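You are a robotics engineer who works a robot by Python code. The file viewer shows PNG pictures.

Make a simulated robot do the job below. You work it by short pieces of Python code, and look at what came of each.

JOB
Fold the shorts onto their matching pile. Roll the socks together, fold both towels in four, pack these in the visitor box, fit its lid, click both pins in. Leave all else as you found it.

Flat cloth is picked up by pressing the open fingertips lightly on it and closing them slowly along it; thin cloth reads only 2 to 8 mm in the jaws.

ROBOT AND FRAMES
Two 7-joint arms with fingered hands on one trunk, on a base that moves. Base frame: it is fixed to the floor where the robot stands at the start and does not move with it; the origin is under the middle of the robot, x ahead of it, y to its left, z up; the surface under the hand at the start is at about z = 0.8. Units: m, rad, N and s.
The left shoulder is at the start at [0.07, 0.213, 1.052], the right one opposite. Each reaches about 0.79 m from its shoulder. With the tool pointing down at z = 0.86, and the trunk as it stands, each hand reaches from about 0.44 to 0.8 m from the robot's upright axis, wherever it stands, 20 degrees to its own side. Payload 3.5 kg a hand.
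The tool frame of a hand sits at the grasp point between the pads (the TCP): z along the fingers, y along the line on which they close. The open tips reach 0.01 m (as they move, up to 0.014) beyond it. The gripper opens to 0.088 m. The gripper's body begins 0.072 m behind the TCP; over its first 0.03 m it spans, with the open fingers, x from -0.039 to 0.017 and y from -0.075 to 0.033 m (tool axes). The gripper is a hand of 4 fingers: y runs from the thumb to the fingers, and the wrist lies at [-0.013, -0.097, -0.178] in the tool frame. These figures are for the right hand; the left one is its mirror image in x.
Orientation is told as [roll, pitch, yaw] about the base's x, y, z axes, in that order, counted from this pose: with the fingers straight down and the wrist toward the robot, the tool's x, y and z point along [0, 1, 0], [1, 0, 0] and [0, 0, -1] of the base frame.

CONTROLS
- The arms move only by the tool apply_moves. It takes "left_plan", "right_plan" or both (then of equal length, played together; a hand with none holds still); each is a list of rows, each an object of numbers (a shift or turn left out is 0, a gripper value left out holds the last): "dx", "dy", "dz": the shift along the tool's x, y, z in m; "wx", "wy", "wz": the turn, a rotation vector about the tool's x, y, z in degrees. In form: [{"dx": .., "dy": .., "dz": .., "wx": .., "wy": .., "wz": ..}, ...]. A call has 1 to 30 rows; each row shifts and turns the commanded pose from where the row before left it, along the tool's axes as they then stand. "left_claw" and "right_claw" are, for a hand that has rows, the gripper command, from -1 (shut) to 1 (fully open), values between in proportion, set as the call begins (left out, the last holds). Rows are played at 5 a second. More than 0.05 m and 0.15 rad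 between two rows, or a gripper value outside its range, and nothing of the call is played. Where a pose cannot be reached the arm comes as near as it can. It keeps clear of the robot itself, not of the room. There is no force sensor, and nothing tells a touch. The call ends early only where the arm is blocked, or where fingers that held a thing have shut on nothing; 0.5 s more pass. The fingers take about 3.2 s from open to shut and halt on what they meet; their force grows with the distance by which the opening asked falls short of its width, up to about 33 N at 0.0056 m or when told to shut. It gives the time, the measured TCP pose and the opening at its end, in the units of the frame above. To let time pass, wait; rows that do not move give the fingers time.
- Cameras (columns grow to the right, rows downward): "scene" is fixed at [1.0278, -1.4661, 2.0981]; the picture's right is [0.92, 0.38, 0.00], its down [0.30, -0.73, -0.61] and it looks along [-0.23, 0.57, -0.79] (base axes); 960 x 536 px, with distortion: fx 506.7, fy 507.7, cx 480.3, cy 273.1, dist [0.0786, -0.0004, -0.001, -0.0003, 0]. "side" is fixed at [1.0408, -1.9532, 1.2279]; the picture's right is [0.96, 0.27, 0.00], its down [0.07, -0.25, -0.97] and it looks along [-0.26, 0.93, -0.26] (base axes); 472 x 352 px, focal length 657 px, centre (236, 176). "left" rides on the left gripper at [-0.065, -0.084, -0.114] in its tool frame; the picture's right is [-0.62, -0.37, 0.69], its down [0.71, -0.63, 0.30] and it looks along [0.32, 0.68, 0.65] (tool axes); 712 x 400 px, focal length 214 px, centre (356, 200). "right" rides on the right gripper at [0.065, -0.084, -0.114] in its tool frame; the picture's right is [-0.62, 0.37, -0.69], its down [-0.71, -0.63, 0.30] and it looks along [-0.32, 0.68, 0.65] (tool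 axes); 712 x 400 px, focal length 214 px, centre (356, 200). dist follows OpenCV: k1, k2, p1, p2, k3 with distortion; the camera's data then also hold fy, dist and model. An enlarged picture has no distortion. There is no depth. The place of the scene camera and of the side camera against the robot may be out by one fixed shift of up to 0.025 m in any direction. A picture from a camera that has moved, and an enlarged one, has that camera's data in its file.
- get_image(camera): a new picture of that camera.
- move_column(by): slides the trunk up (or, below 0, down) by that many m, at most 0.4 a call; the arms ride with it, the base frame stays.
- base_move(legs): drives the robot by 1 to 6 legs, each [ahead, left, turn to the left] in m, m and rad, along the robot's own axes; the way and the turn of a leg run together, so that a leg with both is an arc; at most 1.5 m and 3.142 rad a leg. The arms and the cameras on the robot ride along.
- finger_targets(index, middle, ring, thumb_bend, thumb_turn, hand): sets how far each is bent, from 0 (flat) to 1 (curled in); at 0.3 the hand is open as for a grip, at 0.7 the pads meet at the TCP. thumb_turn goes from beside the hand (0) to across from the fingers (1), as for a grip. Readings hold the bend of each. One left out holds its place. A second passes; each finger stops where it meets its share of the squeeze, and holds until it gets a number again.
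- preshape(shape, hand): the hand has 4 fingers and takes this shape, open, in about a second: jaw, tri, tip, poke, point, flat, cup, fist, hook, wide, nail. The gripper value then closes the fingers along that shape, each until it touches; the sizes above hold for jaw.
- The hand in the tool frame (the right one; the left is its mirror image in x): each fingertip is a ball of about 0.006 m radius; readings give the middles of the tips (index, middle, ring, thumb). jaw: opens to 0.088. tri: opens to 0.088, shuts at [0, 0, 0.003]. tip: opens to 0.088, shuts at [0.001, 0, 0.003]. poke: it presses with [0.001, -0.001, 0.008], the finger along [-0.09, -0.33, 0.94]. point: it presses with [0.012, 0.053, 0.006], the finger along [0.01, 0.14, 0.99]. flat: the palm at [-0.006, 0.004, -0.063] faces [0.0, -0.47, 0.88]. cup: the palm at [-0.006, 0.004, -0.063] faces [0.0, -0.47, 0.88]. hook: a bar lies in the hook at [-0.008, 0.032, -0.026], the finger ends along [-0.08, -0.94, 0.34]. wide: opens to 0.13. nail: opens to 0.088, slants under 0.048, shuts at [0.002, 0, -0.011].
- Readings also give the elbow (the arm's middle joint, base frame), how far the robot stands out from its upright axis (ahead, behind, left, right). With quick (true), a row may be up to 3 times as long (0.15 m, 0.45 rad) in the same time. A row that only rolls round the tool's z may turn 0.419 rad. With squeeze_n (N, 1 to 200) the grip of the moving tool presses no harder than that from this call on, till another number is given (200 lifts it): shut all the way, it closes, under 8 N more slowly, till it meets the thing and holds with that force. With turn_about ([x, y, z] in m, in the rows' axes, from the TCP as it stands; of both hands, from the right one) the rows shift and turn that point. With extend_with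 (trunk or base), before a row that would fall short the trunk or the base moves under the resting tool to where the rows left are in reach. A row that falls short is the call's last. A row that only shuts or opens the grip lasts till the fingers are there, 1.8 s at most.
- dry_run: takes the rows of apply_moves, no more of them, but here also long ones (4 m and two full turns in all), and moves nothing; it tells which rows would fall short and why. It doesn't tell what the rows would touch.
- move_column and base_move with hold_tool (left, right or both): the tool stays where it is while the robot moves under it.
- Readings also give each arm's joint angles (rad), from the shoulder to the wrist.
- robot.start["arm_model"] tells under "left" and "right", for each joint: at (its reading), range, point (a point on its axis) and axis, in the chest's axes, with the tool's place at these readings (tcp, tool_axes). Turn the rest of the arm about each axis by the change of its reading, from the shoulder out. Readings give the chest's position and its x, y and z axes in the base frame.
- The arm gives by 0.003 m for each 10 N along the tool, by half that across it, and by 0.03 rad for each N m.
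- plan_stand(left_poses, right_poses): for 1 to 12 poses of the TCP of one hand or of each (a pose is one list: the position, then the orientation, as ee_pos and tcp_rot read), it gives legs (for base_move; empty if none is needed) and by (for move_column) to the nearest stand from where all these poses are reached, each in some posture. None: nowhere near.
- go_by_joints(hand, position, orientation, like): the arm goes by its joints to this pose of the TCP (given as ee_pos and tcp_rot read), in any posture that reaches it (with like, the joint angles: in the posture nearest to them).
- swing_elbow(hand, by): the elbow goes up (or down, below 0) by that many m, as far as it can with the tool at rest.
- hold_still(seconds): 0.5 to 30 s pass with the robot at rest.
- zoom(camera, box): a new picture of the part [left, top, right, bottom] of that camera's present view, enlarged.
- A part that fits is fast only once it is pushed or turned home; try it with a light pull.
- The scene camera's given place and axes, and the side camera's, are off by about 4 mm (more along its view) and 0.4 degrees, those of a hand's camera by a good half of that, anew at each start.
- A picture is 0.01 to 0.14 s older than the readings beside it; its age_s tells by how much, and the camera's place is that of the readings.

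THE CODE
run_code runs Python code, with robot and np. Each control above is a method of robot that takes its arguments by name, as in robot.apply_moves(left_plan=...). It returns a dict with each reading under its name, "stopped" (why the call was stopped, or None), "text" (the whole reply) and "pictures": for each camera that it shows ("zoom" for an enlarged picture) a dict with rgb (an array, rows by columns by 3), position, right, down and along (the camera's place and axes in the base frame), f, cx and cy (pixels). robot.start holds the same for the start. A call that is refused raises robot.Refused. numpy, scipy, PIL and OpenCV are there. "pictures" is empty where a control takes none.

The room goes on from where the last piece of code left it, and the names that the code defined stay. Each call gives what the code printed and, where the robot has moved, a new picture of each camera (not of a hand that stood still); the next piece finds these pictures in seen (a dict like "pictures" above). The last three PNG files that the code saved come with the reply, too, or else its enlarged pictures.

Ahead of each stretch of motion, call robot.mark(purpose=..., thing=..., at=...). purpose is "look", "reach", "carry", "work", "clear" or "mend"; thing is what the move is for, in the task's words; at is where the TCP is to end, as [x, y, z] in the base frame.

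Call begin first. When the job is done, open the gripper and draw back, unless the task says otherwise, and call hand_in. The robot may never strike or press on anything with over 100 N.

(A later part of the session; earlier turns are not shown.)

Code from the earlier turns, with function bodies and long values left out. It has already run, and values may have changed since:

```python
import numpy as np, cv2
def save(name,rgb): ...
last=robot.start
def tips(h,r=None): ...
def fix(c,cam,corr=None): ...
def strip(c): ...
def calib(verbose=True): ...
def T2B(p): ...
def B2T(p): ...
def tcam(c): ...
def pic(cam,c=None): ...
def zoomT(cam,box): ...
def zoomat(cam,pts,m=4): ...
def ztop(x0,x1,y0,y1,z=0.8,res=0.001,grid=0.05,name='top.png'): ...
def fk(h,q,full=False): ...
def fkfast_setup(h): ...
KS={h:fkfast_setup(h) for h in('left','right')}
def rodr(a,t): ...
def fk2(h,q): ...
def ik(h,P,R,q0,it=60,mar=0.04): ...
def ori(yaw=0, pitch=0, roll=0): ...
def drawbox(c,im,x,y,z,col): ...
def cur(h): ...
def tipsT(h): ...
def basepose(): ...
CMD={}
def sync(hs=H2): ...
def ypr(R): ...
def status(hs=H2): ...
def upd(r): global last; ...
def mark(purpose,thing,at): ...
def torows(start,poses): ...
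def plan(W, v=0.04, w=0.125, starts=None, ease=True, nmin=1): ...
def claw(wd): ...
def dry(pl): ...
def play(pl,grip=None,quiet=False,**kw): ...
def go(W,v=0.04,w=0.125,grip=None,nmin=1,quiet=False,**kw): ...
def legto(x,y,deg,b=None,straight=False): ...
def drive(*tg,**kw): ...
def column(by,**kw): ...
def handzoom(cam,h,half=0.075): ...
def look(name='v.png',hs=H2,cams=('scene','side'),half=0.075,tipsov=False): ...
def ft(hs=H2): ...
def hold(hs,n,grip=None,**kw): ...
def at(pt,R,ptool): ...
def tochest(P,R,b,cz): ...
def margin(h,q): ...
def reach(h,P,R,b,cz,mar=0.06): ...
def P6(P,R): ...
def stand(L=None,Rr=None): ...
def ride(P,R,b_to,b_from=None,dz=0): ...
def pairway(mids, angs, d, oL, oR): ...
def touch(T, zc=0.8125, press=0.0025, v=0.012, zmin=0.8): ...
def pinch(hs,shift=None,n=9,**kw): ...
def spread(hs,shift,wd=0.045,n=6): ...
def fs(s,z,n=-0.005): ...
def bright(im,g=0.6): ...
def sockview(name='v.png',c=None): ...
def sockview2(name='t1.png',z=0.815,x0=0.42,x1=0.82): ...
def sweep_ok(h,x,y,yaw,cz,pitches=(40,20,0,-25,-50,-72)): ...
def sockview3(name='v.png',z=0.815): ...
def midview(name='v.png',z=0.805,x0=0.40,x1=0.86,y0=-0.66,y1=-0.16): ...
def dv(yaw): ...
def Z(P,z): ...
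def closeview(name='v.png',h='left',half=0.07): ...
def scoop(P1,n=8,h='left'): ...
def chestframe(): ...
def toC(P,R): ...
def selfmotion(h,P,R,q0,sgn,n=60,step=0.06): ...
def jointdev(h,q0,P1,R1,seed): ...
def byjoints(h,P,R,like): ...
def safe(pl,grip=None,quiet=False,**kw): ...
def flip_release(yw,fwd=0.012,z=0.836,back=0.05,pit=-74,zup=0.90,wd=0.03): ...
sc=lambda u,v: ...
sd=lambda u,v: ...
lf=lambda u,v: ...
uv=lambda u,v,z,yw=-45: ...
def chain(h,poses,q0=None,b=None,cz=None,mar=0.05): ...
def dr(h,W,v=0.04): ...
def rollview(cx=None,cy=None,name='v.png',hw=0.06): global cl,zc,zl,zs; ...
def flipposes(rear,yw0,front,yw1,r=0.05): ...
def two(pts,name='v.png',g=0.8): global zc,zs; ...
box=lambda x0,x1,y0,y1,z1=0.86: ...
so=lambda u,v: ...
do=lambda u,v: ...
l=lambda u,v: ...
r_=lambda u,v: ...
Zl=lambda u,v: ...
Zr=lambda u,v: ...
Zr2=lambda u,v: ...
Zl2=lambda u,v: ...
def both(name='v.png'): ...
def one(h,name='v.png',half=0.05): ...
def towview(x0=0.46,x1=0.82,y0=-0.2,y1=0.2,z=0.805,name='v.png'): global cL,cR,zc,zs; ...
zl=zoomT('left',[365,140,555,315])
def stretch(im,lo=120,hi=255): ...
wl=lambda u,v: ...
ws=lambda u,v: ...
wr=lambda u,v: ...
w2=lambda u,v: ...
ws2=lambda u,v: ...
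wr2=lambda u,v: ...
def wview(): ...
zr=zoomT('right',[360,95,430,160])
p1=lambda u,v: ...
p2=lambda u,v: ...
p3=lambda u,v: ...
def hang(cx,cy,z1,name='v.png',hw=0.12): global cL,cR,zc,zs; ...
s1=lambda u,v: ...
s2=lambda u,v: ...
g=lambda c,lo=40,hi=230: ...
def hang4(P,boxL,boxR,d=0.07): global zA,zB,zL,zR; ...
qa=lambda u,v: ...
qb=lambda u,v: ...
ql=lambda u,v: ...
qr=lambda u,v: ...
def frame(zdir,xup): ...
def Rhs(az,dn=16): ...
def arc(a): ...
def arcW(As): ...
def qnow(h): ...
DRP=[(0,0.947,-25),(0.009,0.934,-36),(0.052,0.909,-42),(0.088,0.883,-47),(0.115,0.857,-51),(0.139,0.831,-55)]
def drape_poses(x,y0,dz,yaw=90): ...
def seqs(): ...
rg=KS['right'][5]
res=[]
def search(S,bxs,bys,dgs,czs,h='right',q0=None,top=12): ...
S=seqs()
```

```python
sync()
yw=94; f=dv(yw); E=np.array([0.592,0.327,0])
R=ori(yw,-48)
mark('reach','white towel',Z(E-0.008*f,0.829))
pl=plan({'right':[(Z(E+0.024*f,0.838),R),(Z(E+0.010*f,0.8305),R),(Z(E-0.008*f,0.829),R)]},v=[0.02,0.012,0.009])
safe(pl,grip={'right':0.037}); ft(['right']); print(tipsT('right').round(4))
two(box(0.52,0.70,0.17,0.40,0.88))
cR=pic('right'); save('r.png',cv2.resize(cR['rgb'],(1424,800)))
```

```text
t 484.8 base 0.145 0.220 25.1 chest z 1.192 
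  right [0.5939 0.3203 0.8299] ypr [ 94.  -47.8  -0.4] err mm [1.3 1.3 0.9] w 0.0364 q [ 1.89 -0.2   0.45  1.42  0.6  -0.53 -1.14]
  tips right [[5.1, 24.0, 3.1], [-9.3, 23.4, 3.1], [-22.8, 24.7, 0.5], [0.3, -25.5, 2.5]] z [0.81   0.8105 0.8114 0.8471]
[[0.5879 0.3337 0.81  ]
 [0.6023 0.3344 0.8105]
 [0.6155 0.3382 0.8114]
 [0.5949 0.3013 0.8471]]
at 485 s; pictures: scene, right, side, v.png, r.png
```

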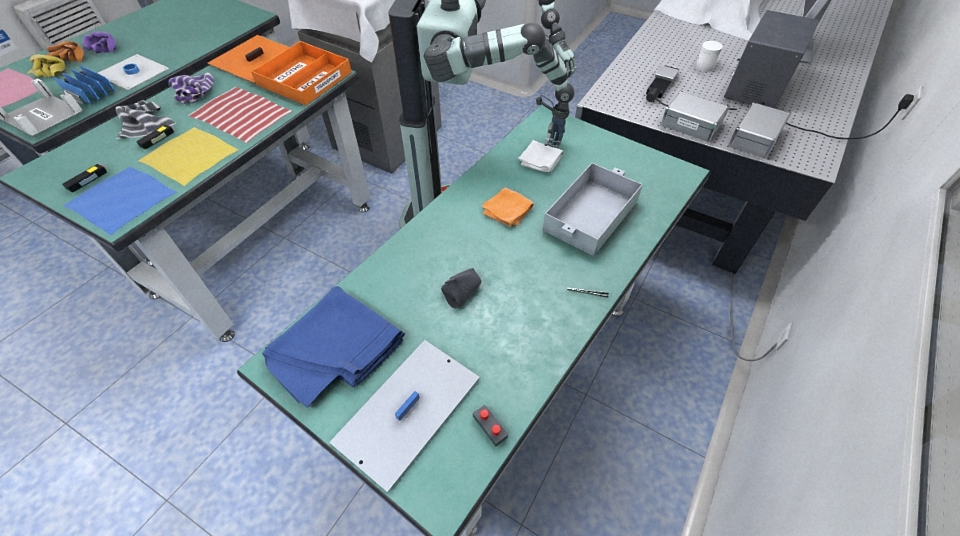

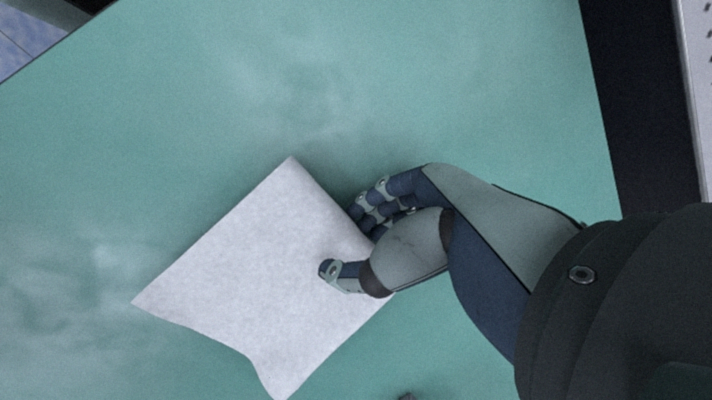

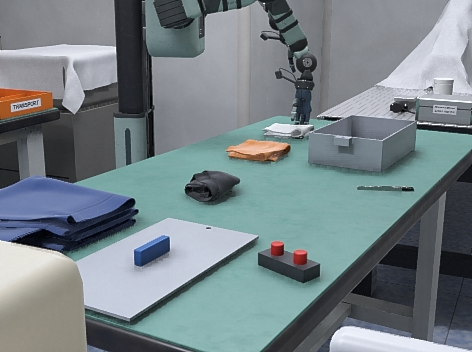

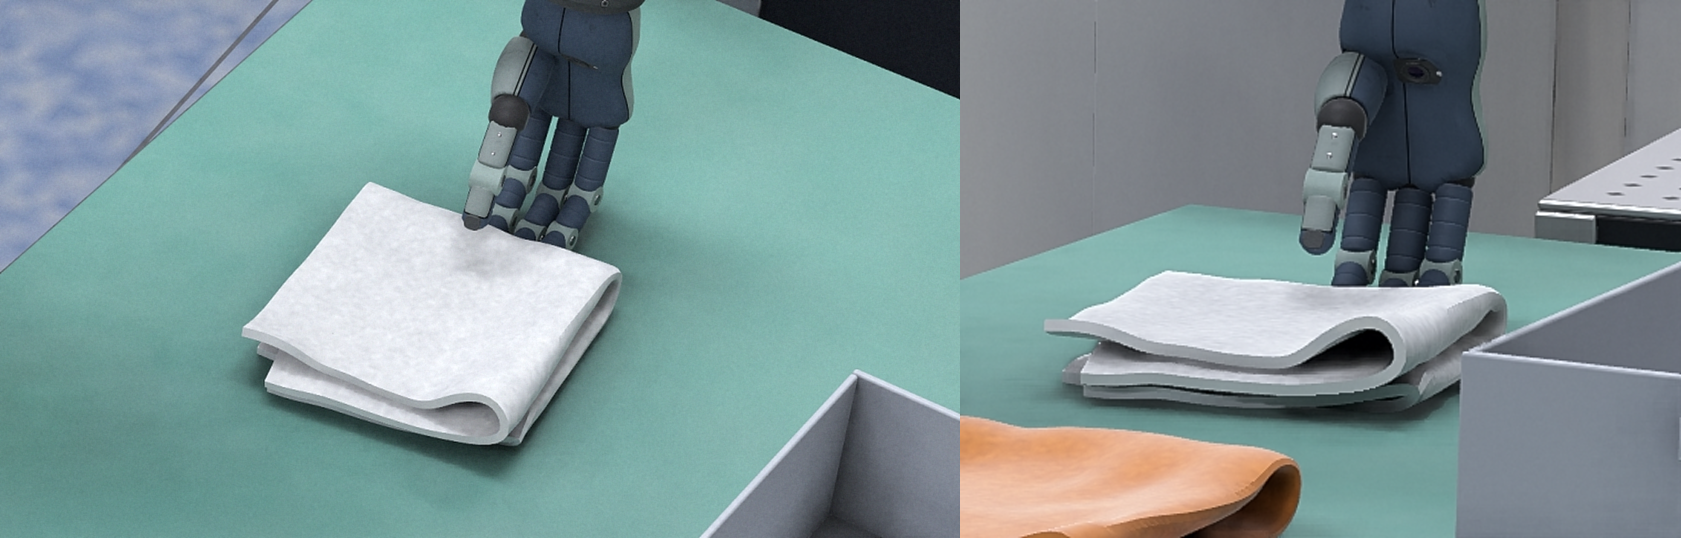

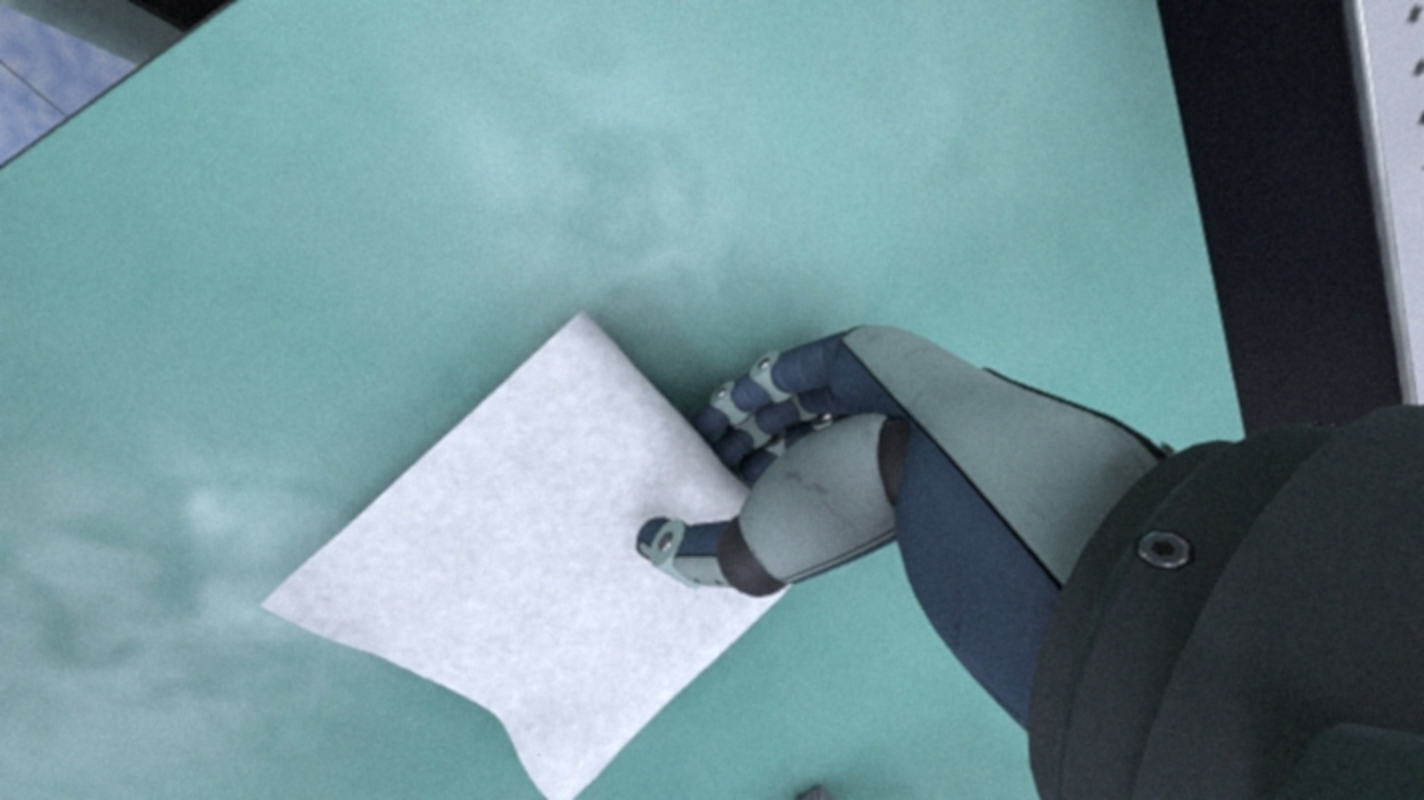

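```python
mark('reach','white towel',Z(E-0.018*f,0.8205))
P0,R=CMD['right']; P1=Z(E-0.019*f,0.8205)
pl={'right':[(P0+(P1-P0)*np.array([a,a,b]),R) for a,b in [(0.05,0.25),(0.25,0.45),(0.5,0.7),(0.8,0.95),(1,1)]]}
play(pl,grip={'right':0.02}); ft(['right']); print(tipsT('right').round(4))
two(box(0.52,0.70,0.17,0.40,0.88))
z=zoomT('right',[280,150,460,300]); save('r.png',z['rgb'])
```

```text
t 486.3 base 0.145 0.220 25.1 chest z 1.192 
  right [0.594  0.3081 0.8223] ypr [ 93.8 -48.   -0.4] err mm [0.7 0.1 1.8] w 0.0197 q [ 1.88 -0.18  0.44  1.45  0.59 -0.5  -1.15]
  tips right [[6.1, 16.9, 3.2], [-8.7, 10.8, 1.6], [-22.6, 16.4, 1.4], [0.1, -19.5, 2.1]] z [0.8076 0.8132 0.8093 0.8354]
[[0.5874 0.3166 0.8076]
 [0.6023 0.3148 0.8132]
 [0.6159 0.3197 0.8093]
 [0.5949 0.2936 0.8354]]
at 486 s; pictures: scene, right, side, v.png, r.png
```

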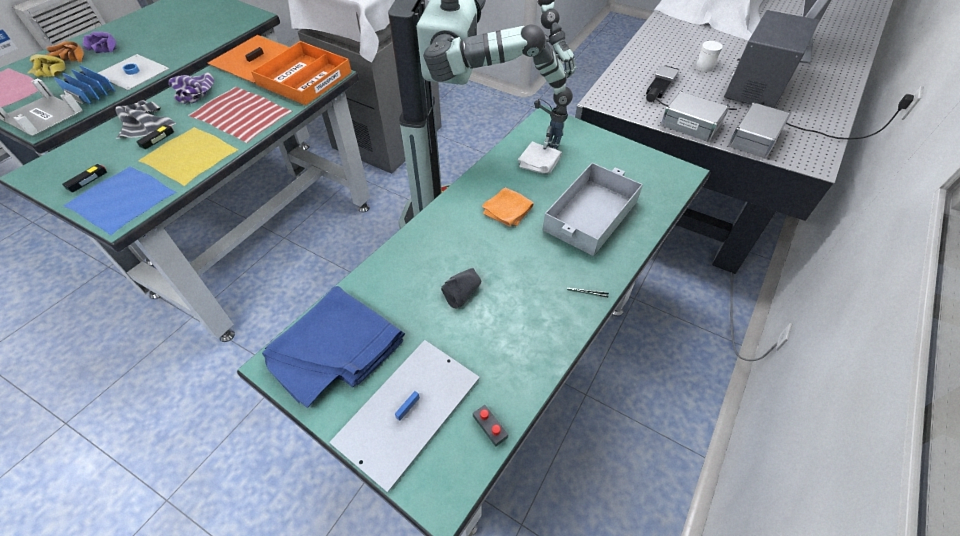

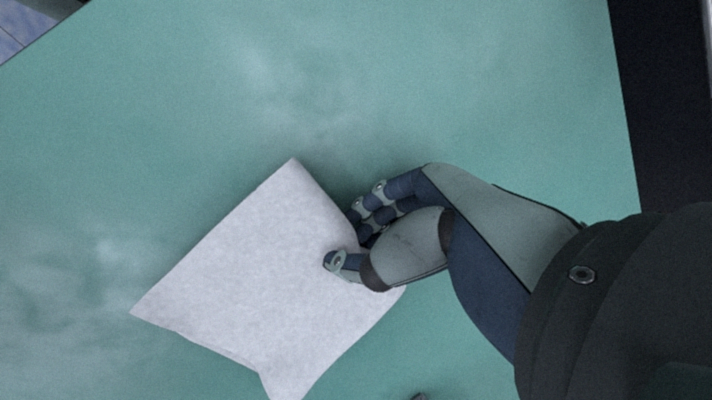

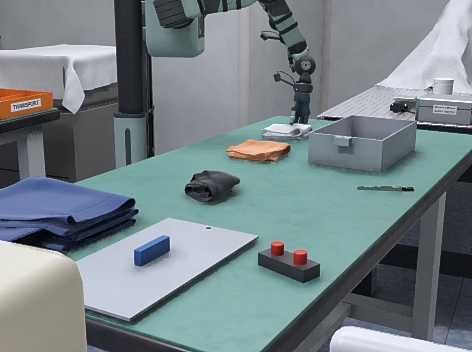

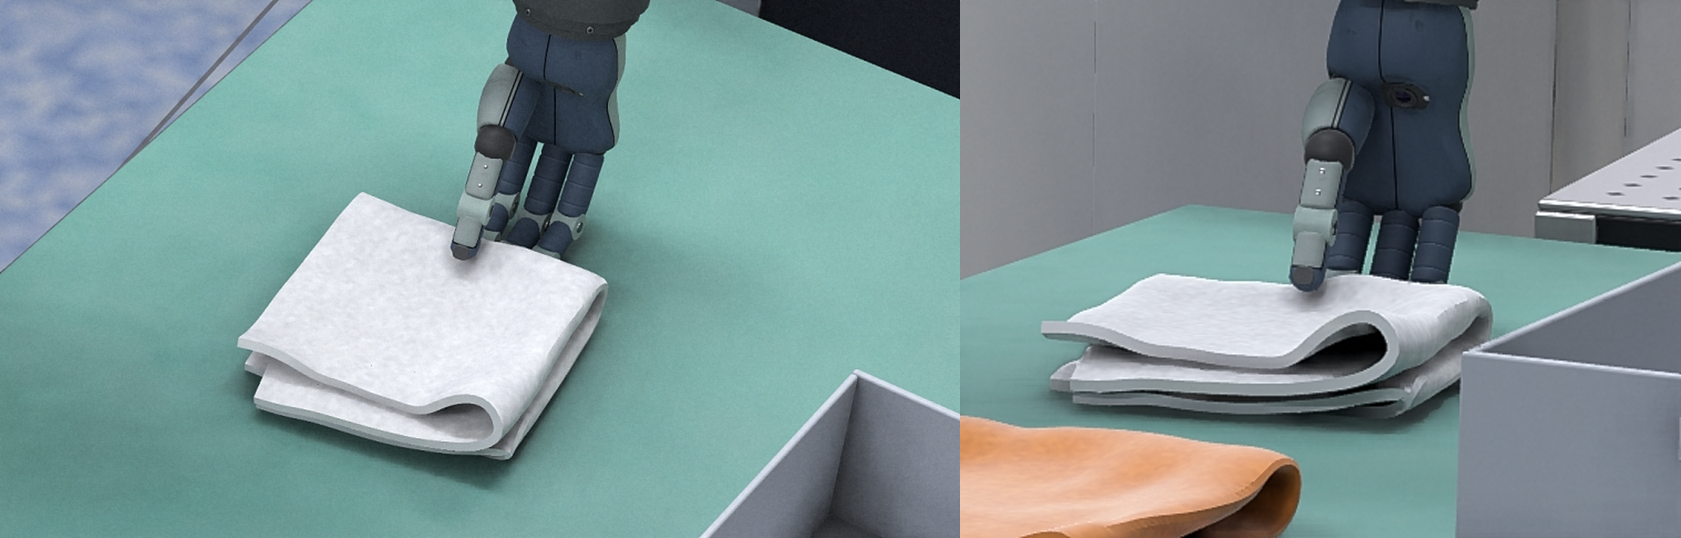

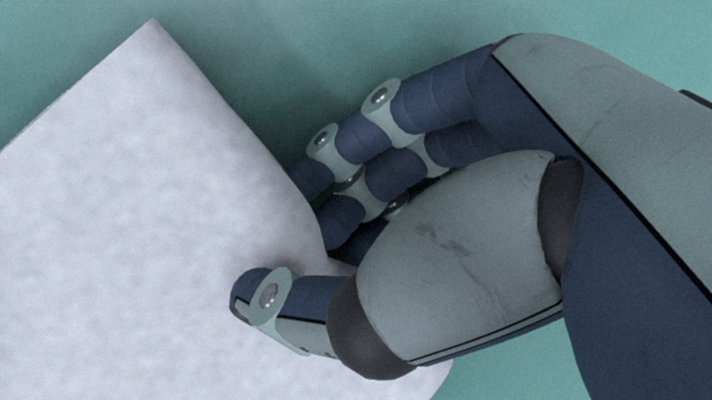

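```python
P0,R=CMD['right']; P1=Z(E-0.028*f,0.816)
pl={'right':[(P0+(P1-P0)*a,R) for a in (0.1,0.4,0.8,1,1,1,1)]}
play(pl,grip={'right':0}); ft(['right']); print(tipsT('right').round(4))
z=zoomT('right',[280,150,460,300]); save('r0.png',z['rgb'])
mark('carry','white towel',Z(E-0.04*f,0.86))
safe(plan({'right':[(Z(E-0.040*f,0.86),ori(yw,-45))]},v=0.015)); ft(['right'])
two(box(0.52,0.70,0.17,0.40,0.90))
z=zoomT('right',[220,120,500,340]); save('r.png',z['rgb'])
```

```text
t 488.1 base 0.145 0.220 25.1 chest z 1.192 
  right [0.5948 0.2985 0.8165] ypr [ 94.1 -48.2  -0.1] err mm [ 0.9 -0.5  0.5] w 0.0000 q [ 1.87 -0.17  0.43  1.47  0.58 -0.48 -1.15]
  tips right [[5.7, 3.7, 3.9], [-9.8, 1.5, 4.0], [-23.4, -1.3, 0.8], [1.0, -10.4, 3.0]] z [0.8111 0.8127 0.817  0.8223]
[[0.5892 0.2977 0.8111]
 [0.6047 0.2973 0.8127]
 [0.6183 0.2988 0.817 ]
 [0.5945 0.2893 0.8223]]
t 489.5 base 0.145 0.220 25.1 chest z 1.192 
  right [0.5948 0.2864 0.8604] ypr [ 94.  -45.3  -0.2] err mm [ 0.1 -0.7  0.4] w 0.0000 q [ 2.03 -0.08  0.46  1.64  0.56 -0.45 -1.14]
  tips right [[6.1, 4.1, 3.9], [-9.8, 1.5, 4.0], [-23.4, -1.3, 0.8], [1.0, -10.4, 3.0]] z [0.8547 0.8565 0.8608 0.8657]
at 490 s; pictures: scene, right, side, r0.png, v.png, r.png
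```

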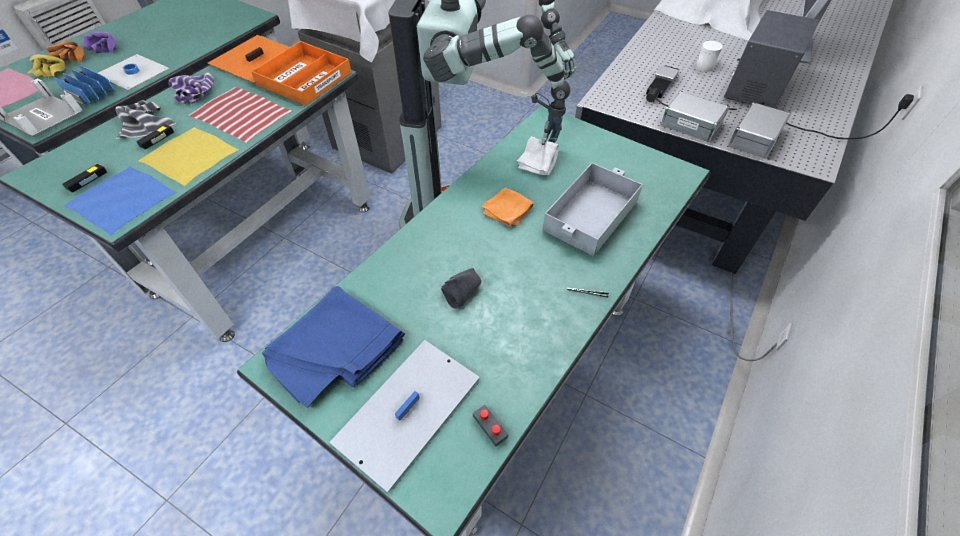

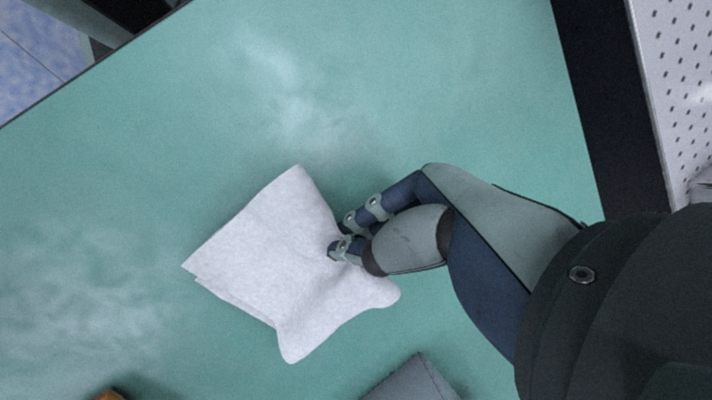

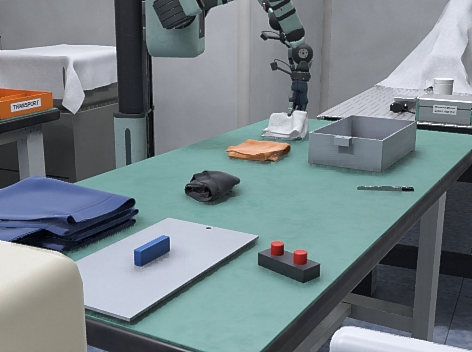

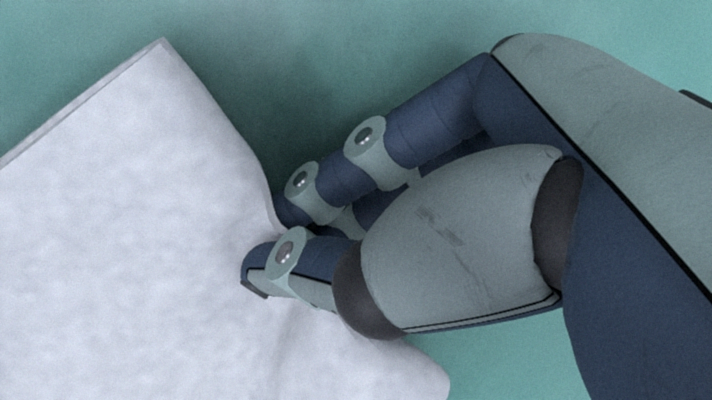

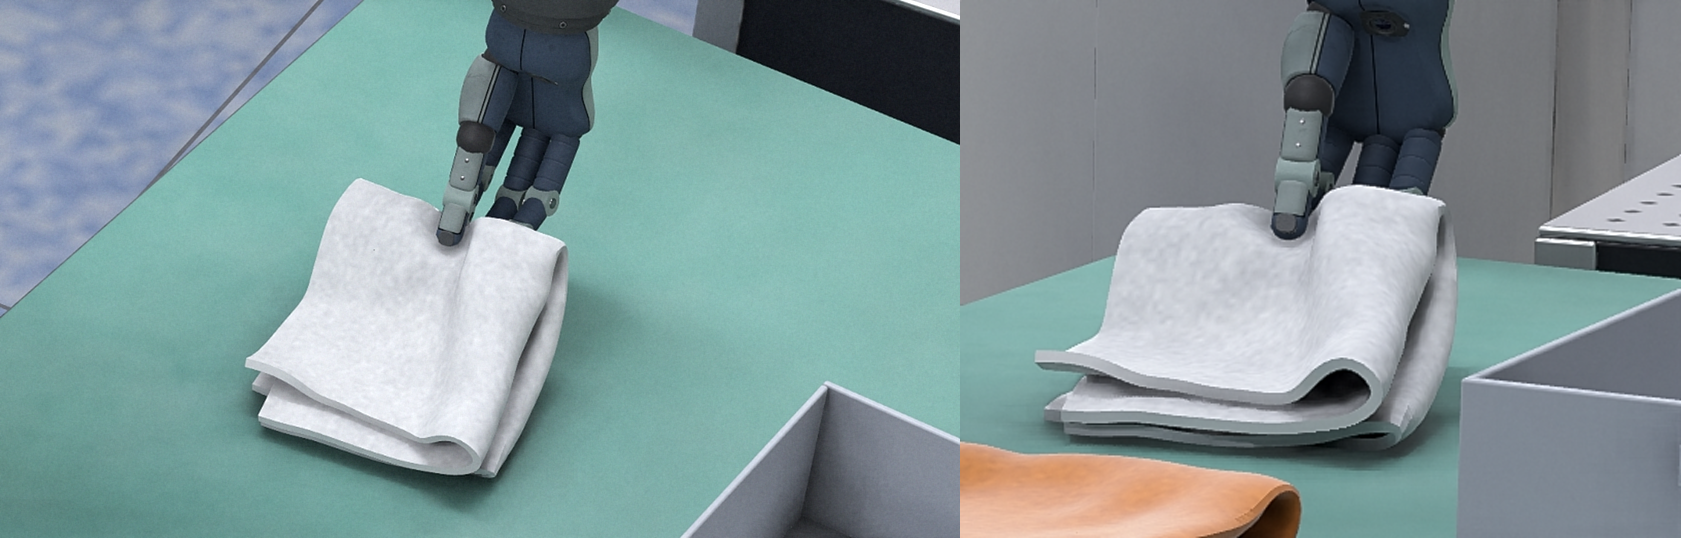

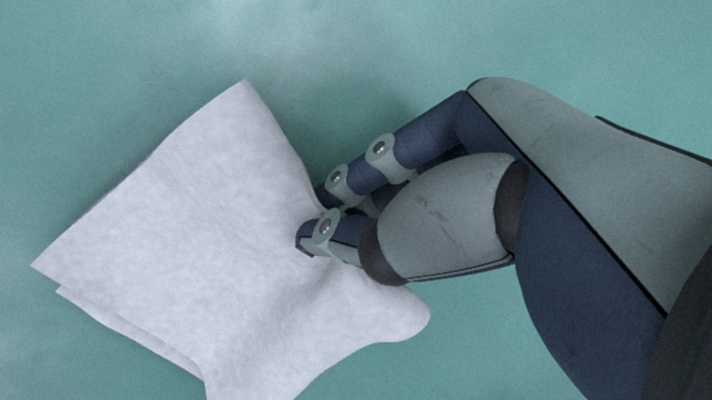

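```python
mark('carry','white towel',Z(E-0.075*f,0.92))
safe(plan({'right':[(Z(E-0.075*f,0.92),ori(yw,-35))]},v=0.02)); ft(['right'])
two(box(0.50,0.70,0.15,0.36,0.95))
pts=box(0.50,0.70,0.15,0.33,0.94)
zl=zoomat('left',pts,m=0); zr=zoomat('right',pts,m=0)
save('h.png',np.hstack([zl['rgb'],zr['rgb']]))
```

```text
t 491.0 base 0.145 0.220 25.1 chest z 1.192 
  right [0.5978 0.2514 0.9205] ypr [ 93.9 -35.   -0.2] err mm [ 0.6 -0.8  0.5] w 0.0000 q [ 2.27  0.18  0.45  1.92  0.46 -0.37 -1.22]
  tips right [[6.1, 4.1, 3.9], [-9.8, 1.5, 4.0], [-23.4, -1.3, 0.8], [1.0, -10.4, 3.0]] z [0.9149 0.9164 0.9207 0.924 ]
Traceback (most recent call last):
  File "code172", line 5, in <module>
    zl=zoomat('left',pts,m=0); zr=zoomat('right',pts,m=0)
                                  ~~~~~~^^^^^^^^^^^^^^^^^
  File "code7", line 21, in zoomat
    return zoomT(cam,box)
  File "code7", line 16, in zoomT
    def zoomT(cam,box): return tcam(fix(zoomc(cam,box),cam))
                                        ~~~~~^^^^^^^^^
  File "code2", line 51, in zoomc
    return robot.zoom(camera=cam,box=[int(b) for b in box])['pictures']['zoom']
           ~~~~~~~~~~^^^^^^^^^^^^^^^^^^^^^^^^^^^^^^^^^^^^^^
Refused: -220 is not a number from 0 to 400
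at 491 s; pictures: scene, right, side, v.png
```

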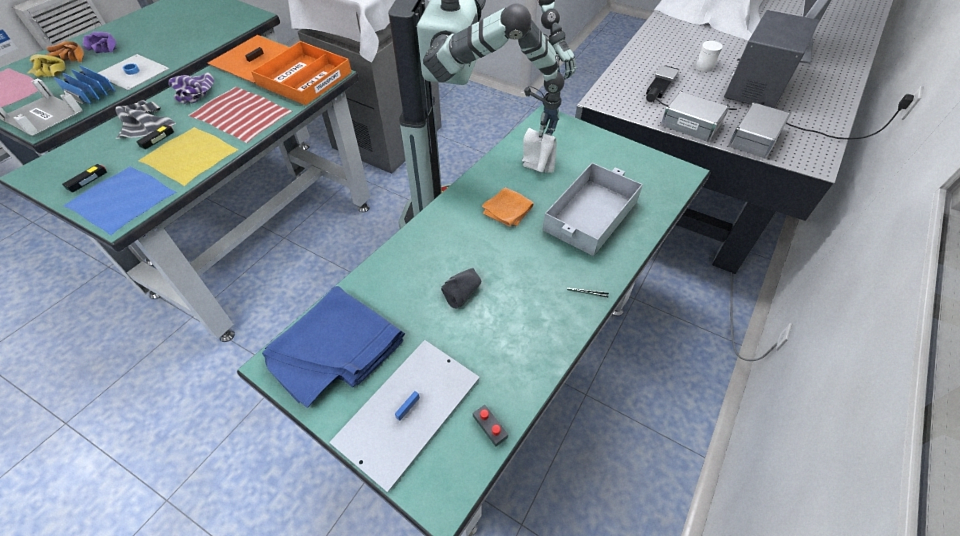

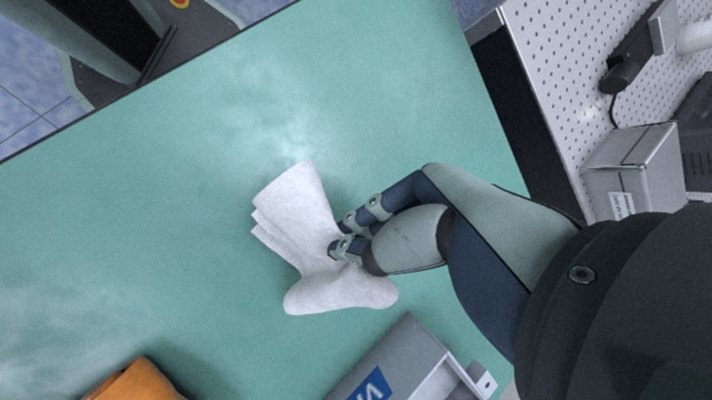

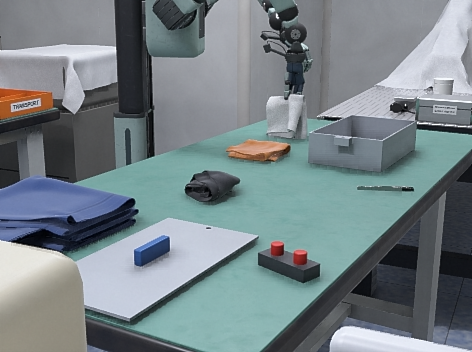

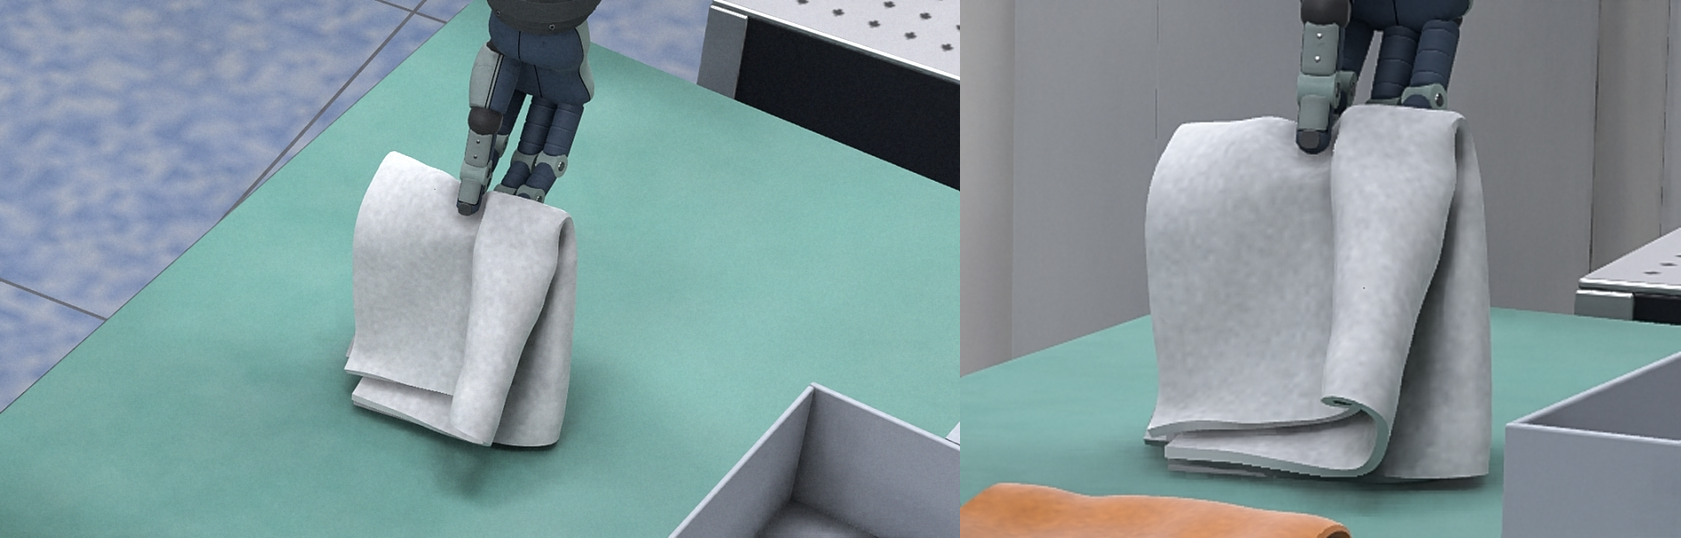

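```python
cL=pic('left'); print(zl['rgb'].shape)
save('h.png',np.hstack([zl['rgb'],cL['rgb']]))
```

```text
(400, 712, 3)
at 491 s; pictures: h.png
```

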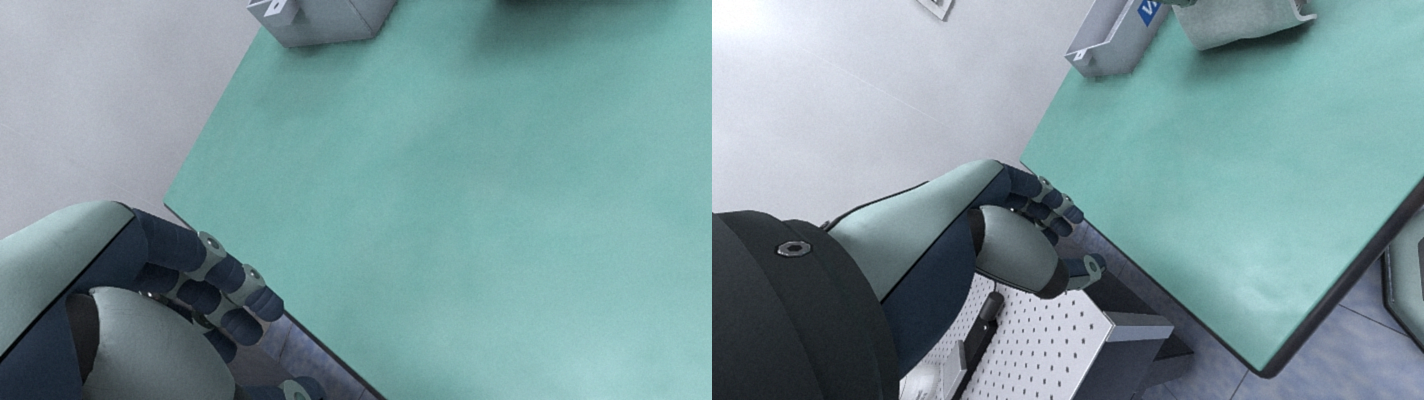

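```python
mark('carry','white towel',(0.63,0.235,0.975))
safe(plan({'right':[((0.606,0.243,0.955),ori(yw,-30)),((0.63,0.235,0.975),ori(92,-27))]},v=0.018)); ft(['right'])
two(box(0.53,0.73,0.15,0.36,1.0))
save('h.png',np.hstack([zoomT('left',[400,0,680,150])['rgb'],zoomT('right',[180,130,500,370])['rgb']]))
```

```text
t 493.3 base 0.145 0.220 25.1 chest z 1.193 
  right [0.63   0.2347 0.9751] ypr [ 91.9 -27.1  -0.1] err mm [-0.  -0.3  0.1] w 0.0000 q [ 2.41  0.37  0.41  1.92  0.44 -0.47 -1.32]
  tips right [[6.1, 4.1, 3.9], [-9.8, 1.5, 4.0], [-23.4, -1.3, 0.8], [1.2, -8.5, 2.4]] z [0.9697 0.9709 0.975  0.9768]
at 495 s; pictures: scene, right, side, v.png, h.png
```

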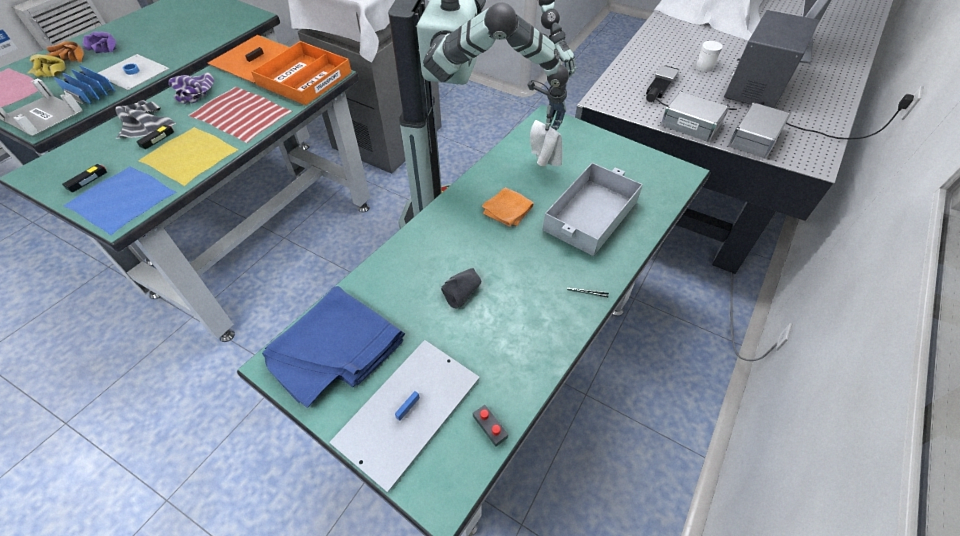

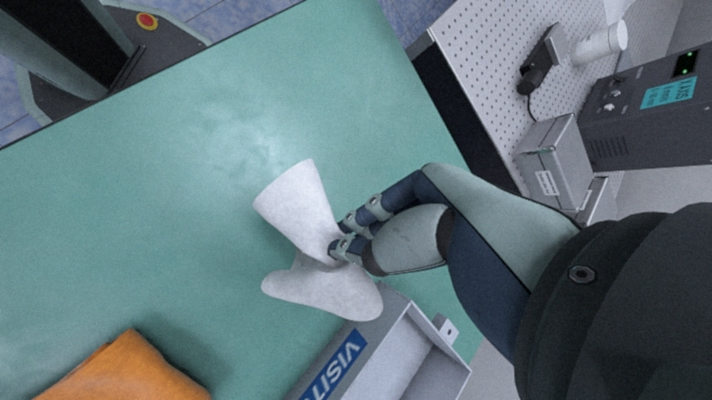

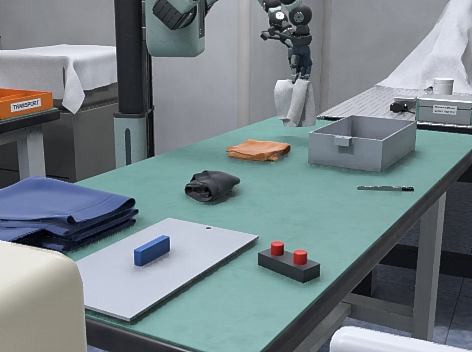

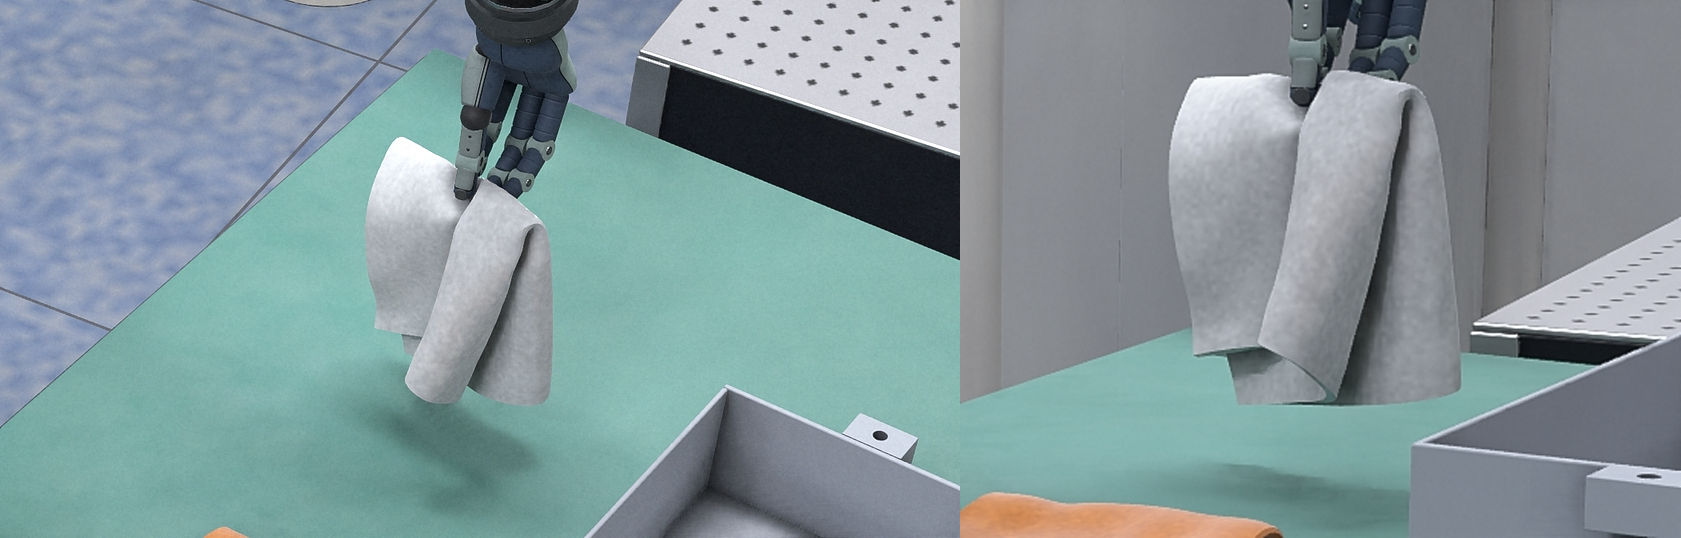

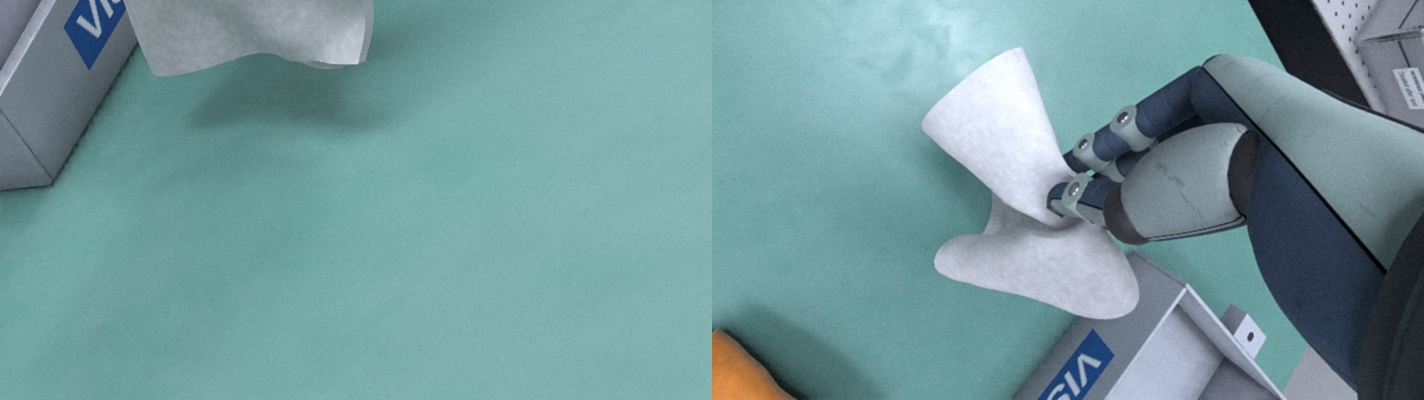

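```python
B=(0.33,0.02,35)
Pt=np.array([0.905,0.02,1.045]); Rt=ori(90,-33)
Pp,Rp=ride(Pt,Rt,B); print(Pp,ypr(Rp))
mark('carry','white towel',Pt)
ok=safe(plan({'right':[((0.665,0.19,1.025),ori(87,-30)),(Pp,Rp)]},v=0.022))
if ok:
    drive(B); ft(['right'])
    two(box(0.80,1.01,-0.07,0.2,1.07))
    save('h.png',cv2.resize(pic('right')['rgb'],(1424,800)))
```

```text
[0.71126402 0.12089092 1.045     ] [ 80.08232385 -33.           0.        ]
t 496.9 base 0.145 0.220 25.1 chest z 1.193 
  right [0.7108 0.1198 1.0452] ypr [ 80.2 -33.2   0. ] err mm [-0.5 -1.1  0.2] w 0.0000 q [ 2.55  0.42  0.14  1.66  0.54 -0.79 -1.49]
t 499.4 base 0.328 0.020 34.9 chest z 1.193 
  left [0.6195 0.4097 0.9765] ypr [-4.9  4.8 -0. ] err mm [0. 0. 0.] w 0.0288 q [ 2.44  0.7   0.36  2.22  0.14  0.18 -1.05]
  right [0.9075 0.0186 1.0445] ypr [ 90.1 -33.2   0. ] err mm [0. 0. 0.] w 0.0000 q [ 2.55  0.42  0.14  1.65  0.54 -0.79 -1.49]
  tips right [[6.1, 4.1, 3.9], [-9.8, 1.5, 4.0], [-23.4, -1.3, 0.8], [0.9, -10.1, 3.7]] z [1.039  1.0403 1.0445 1.0469]
at 501 s; pictures: scene, right, left, side, v.png, h.png
```

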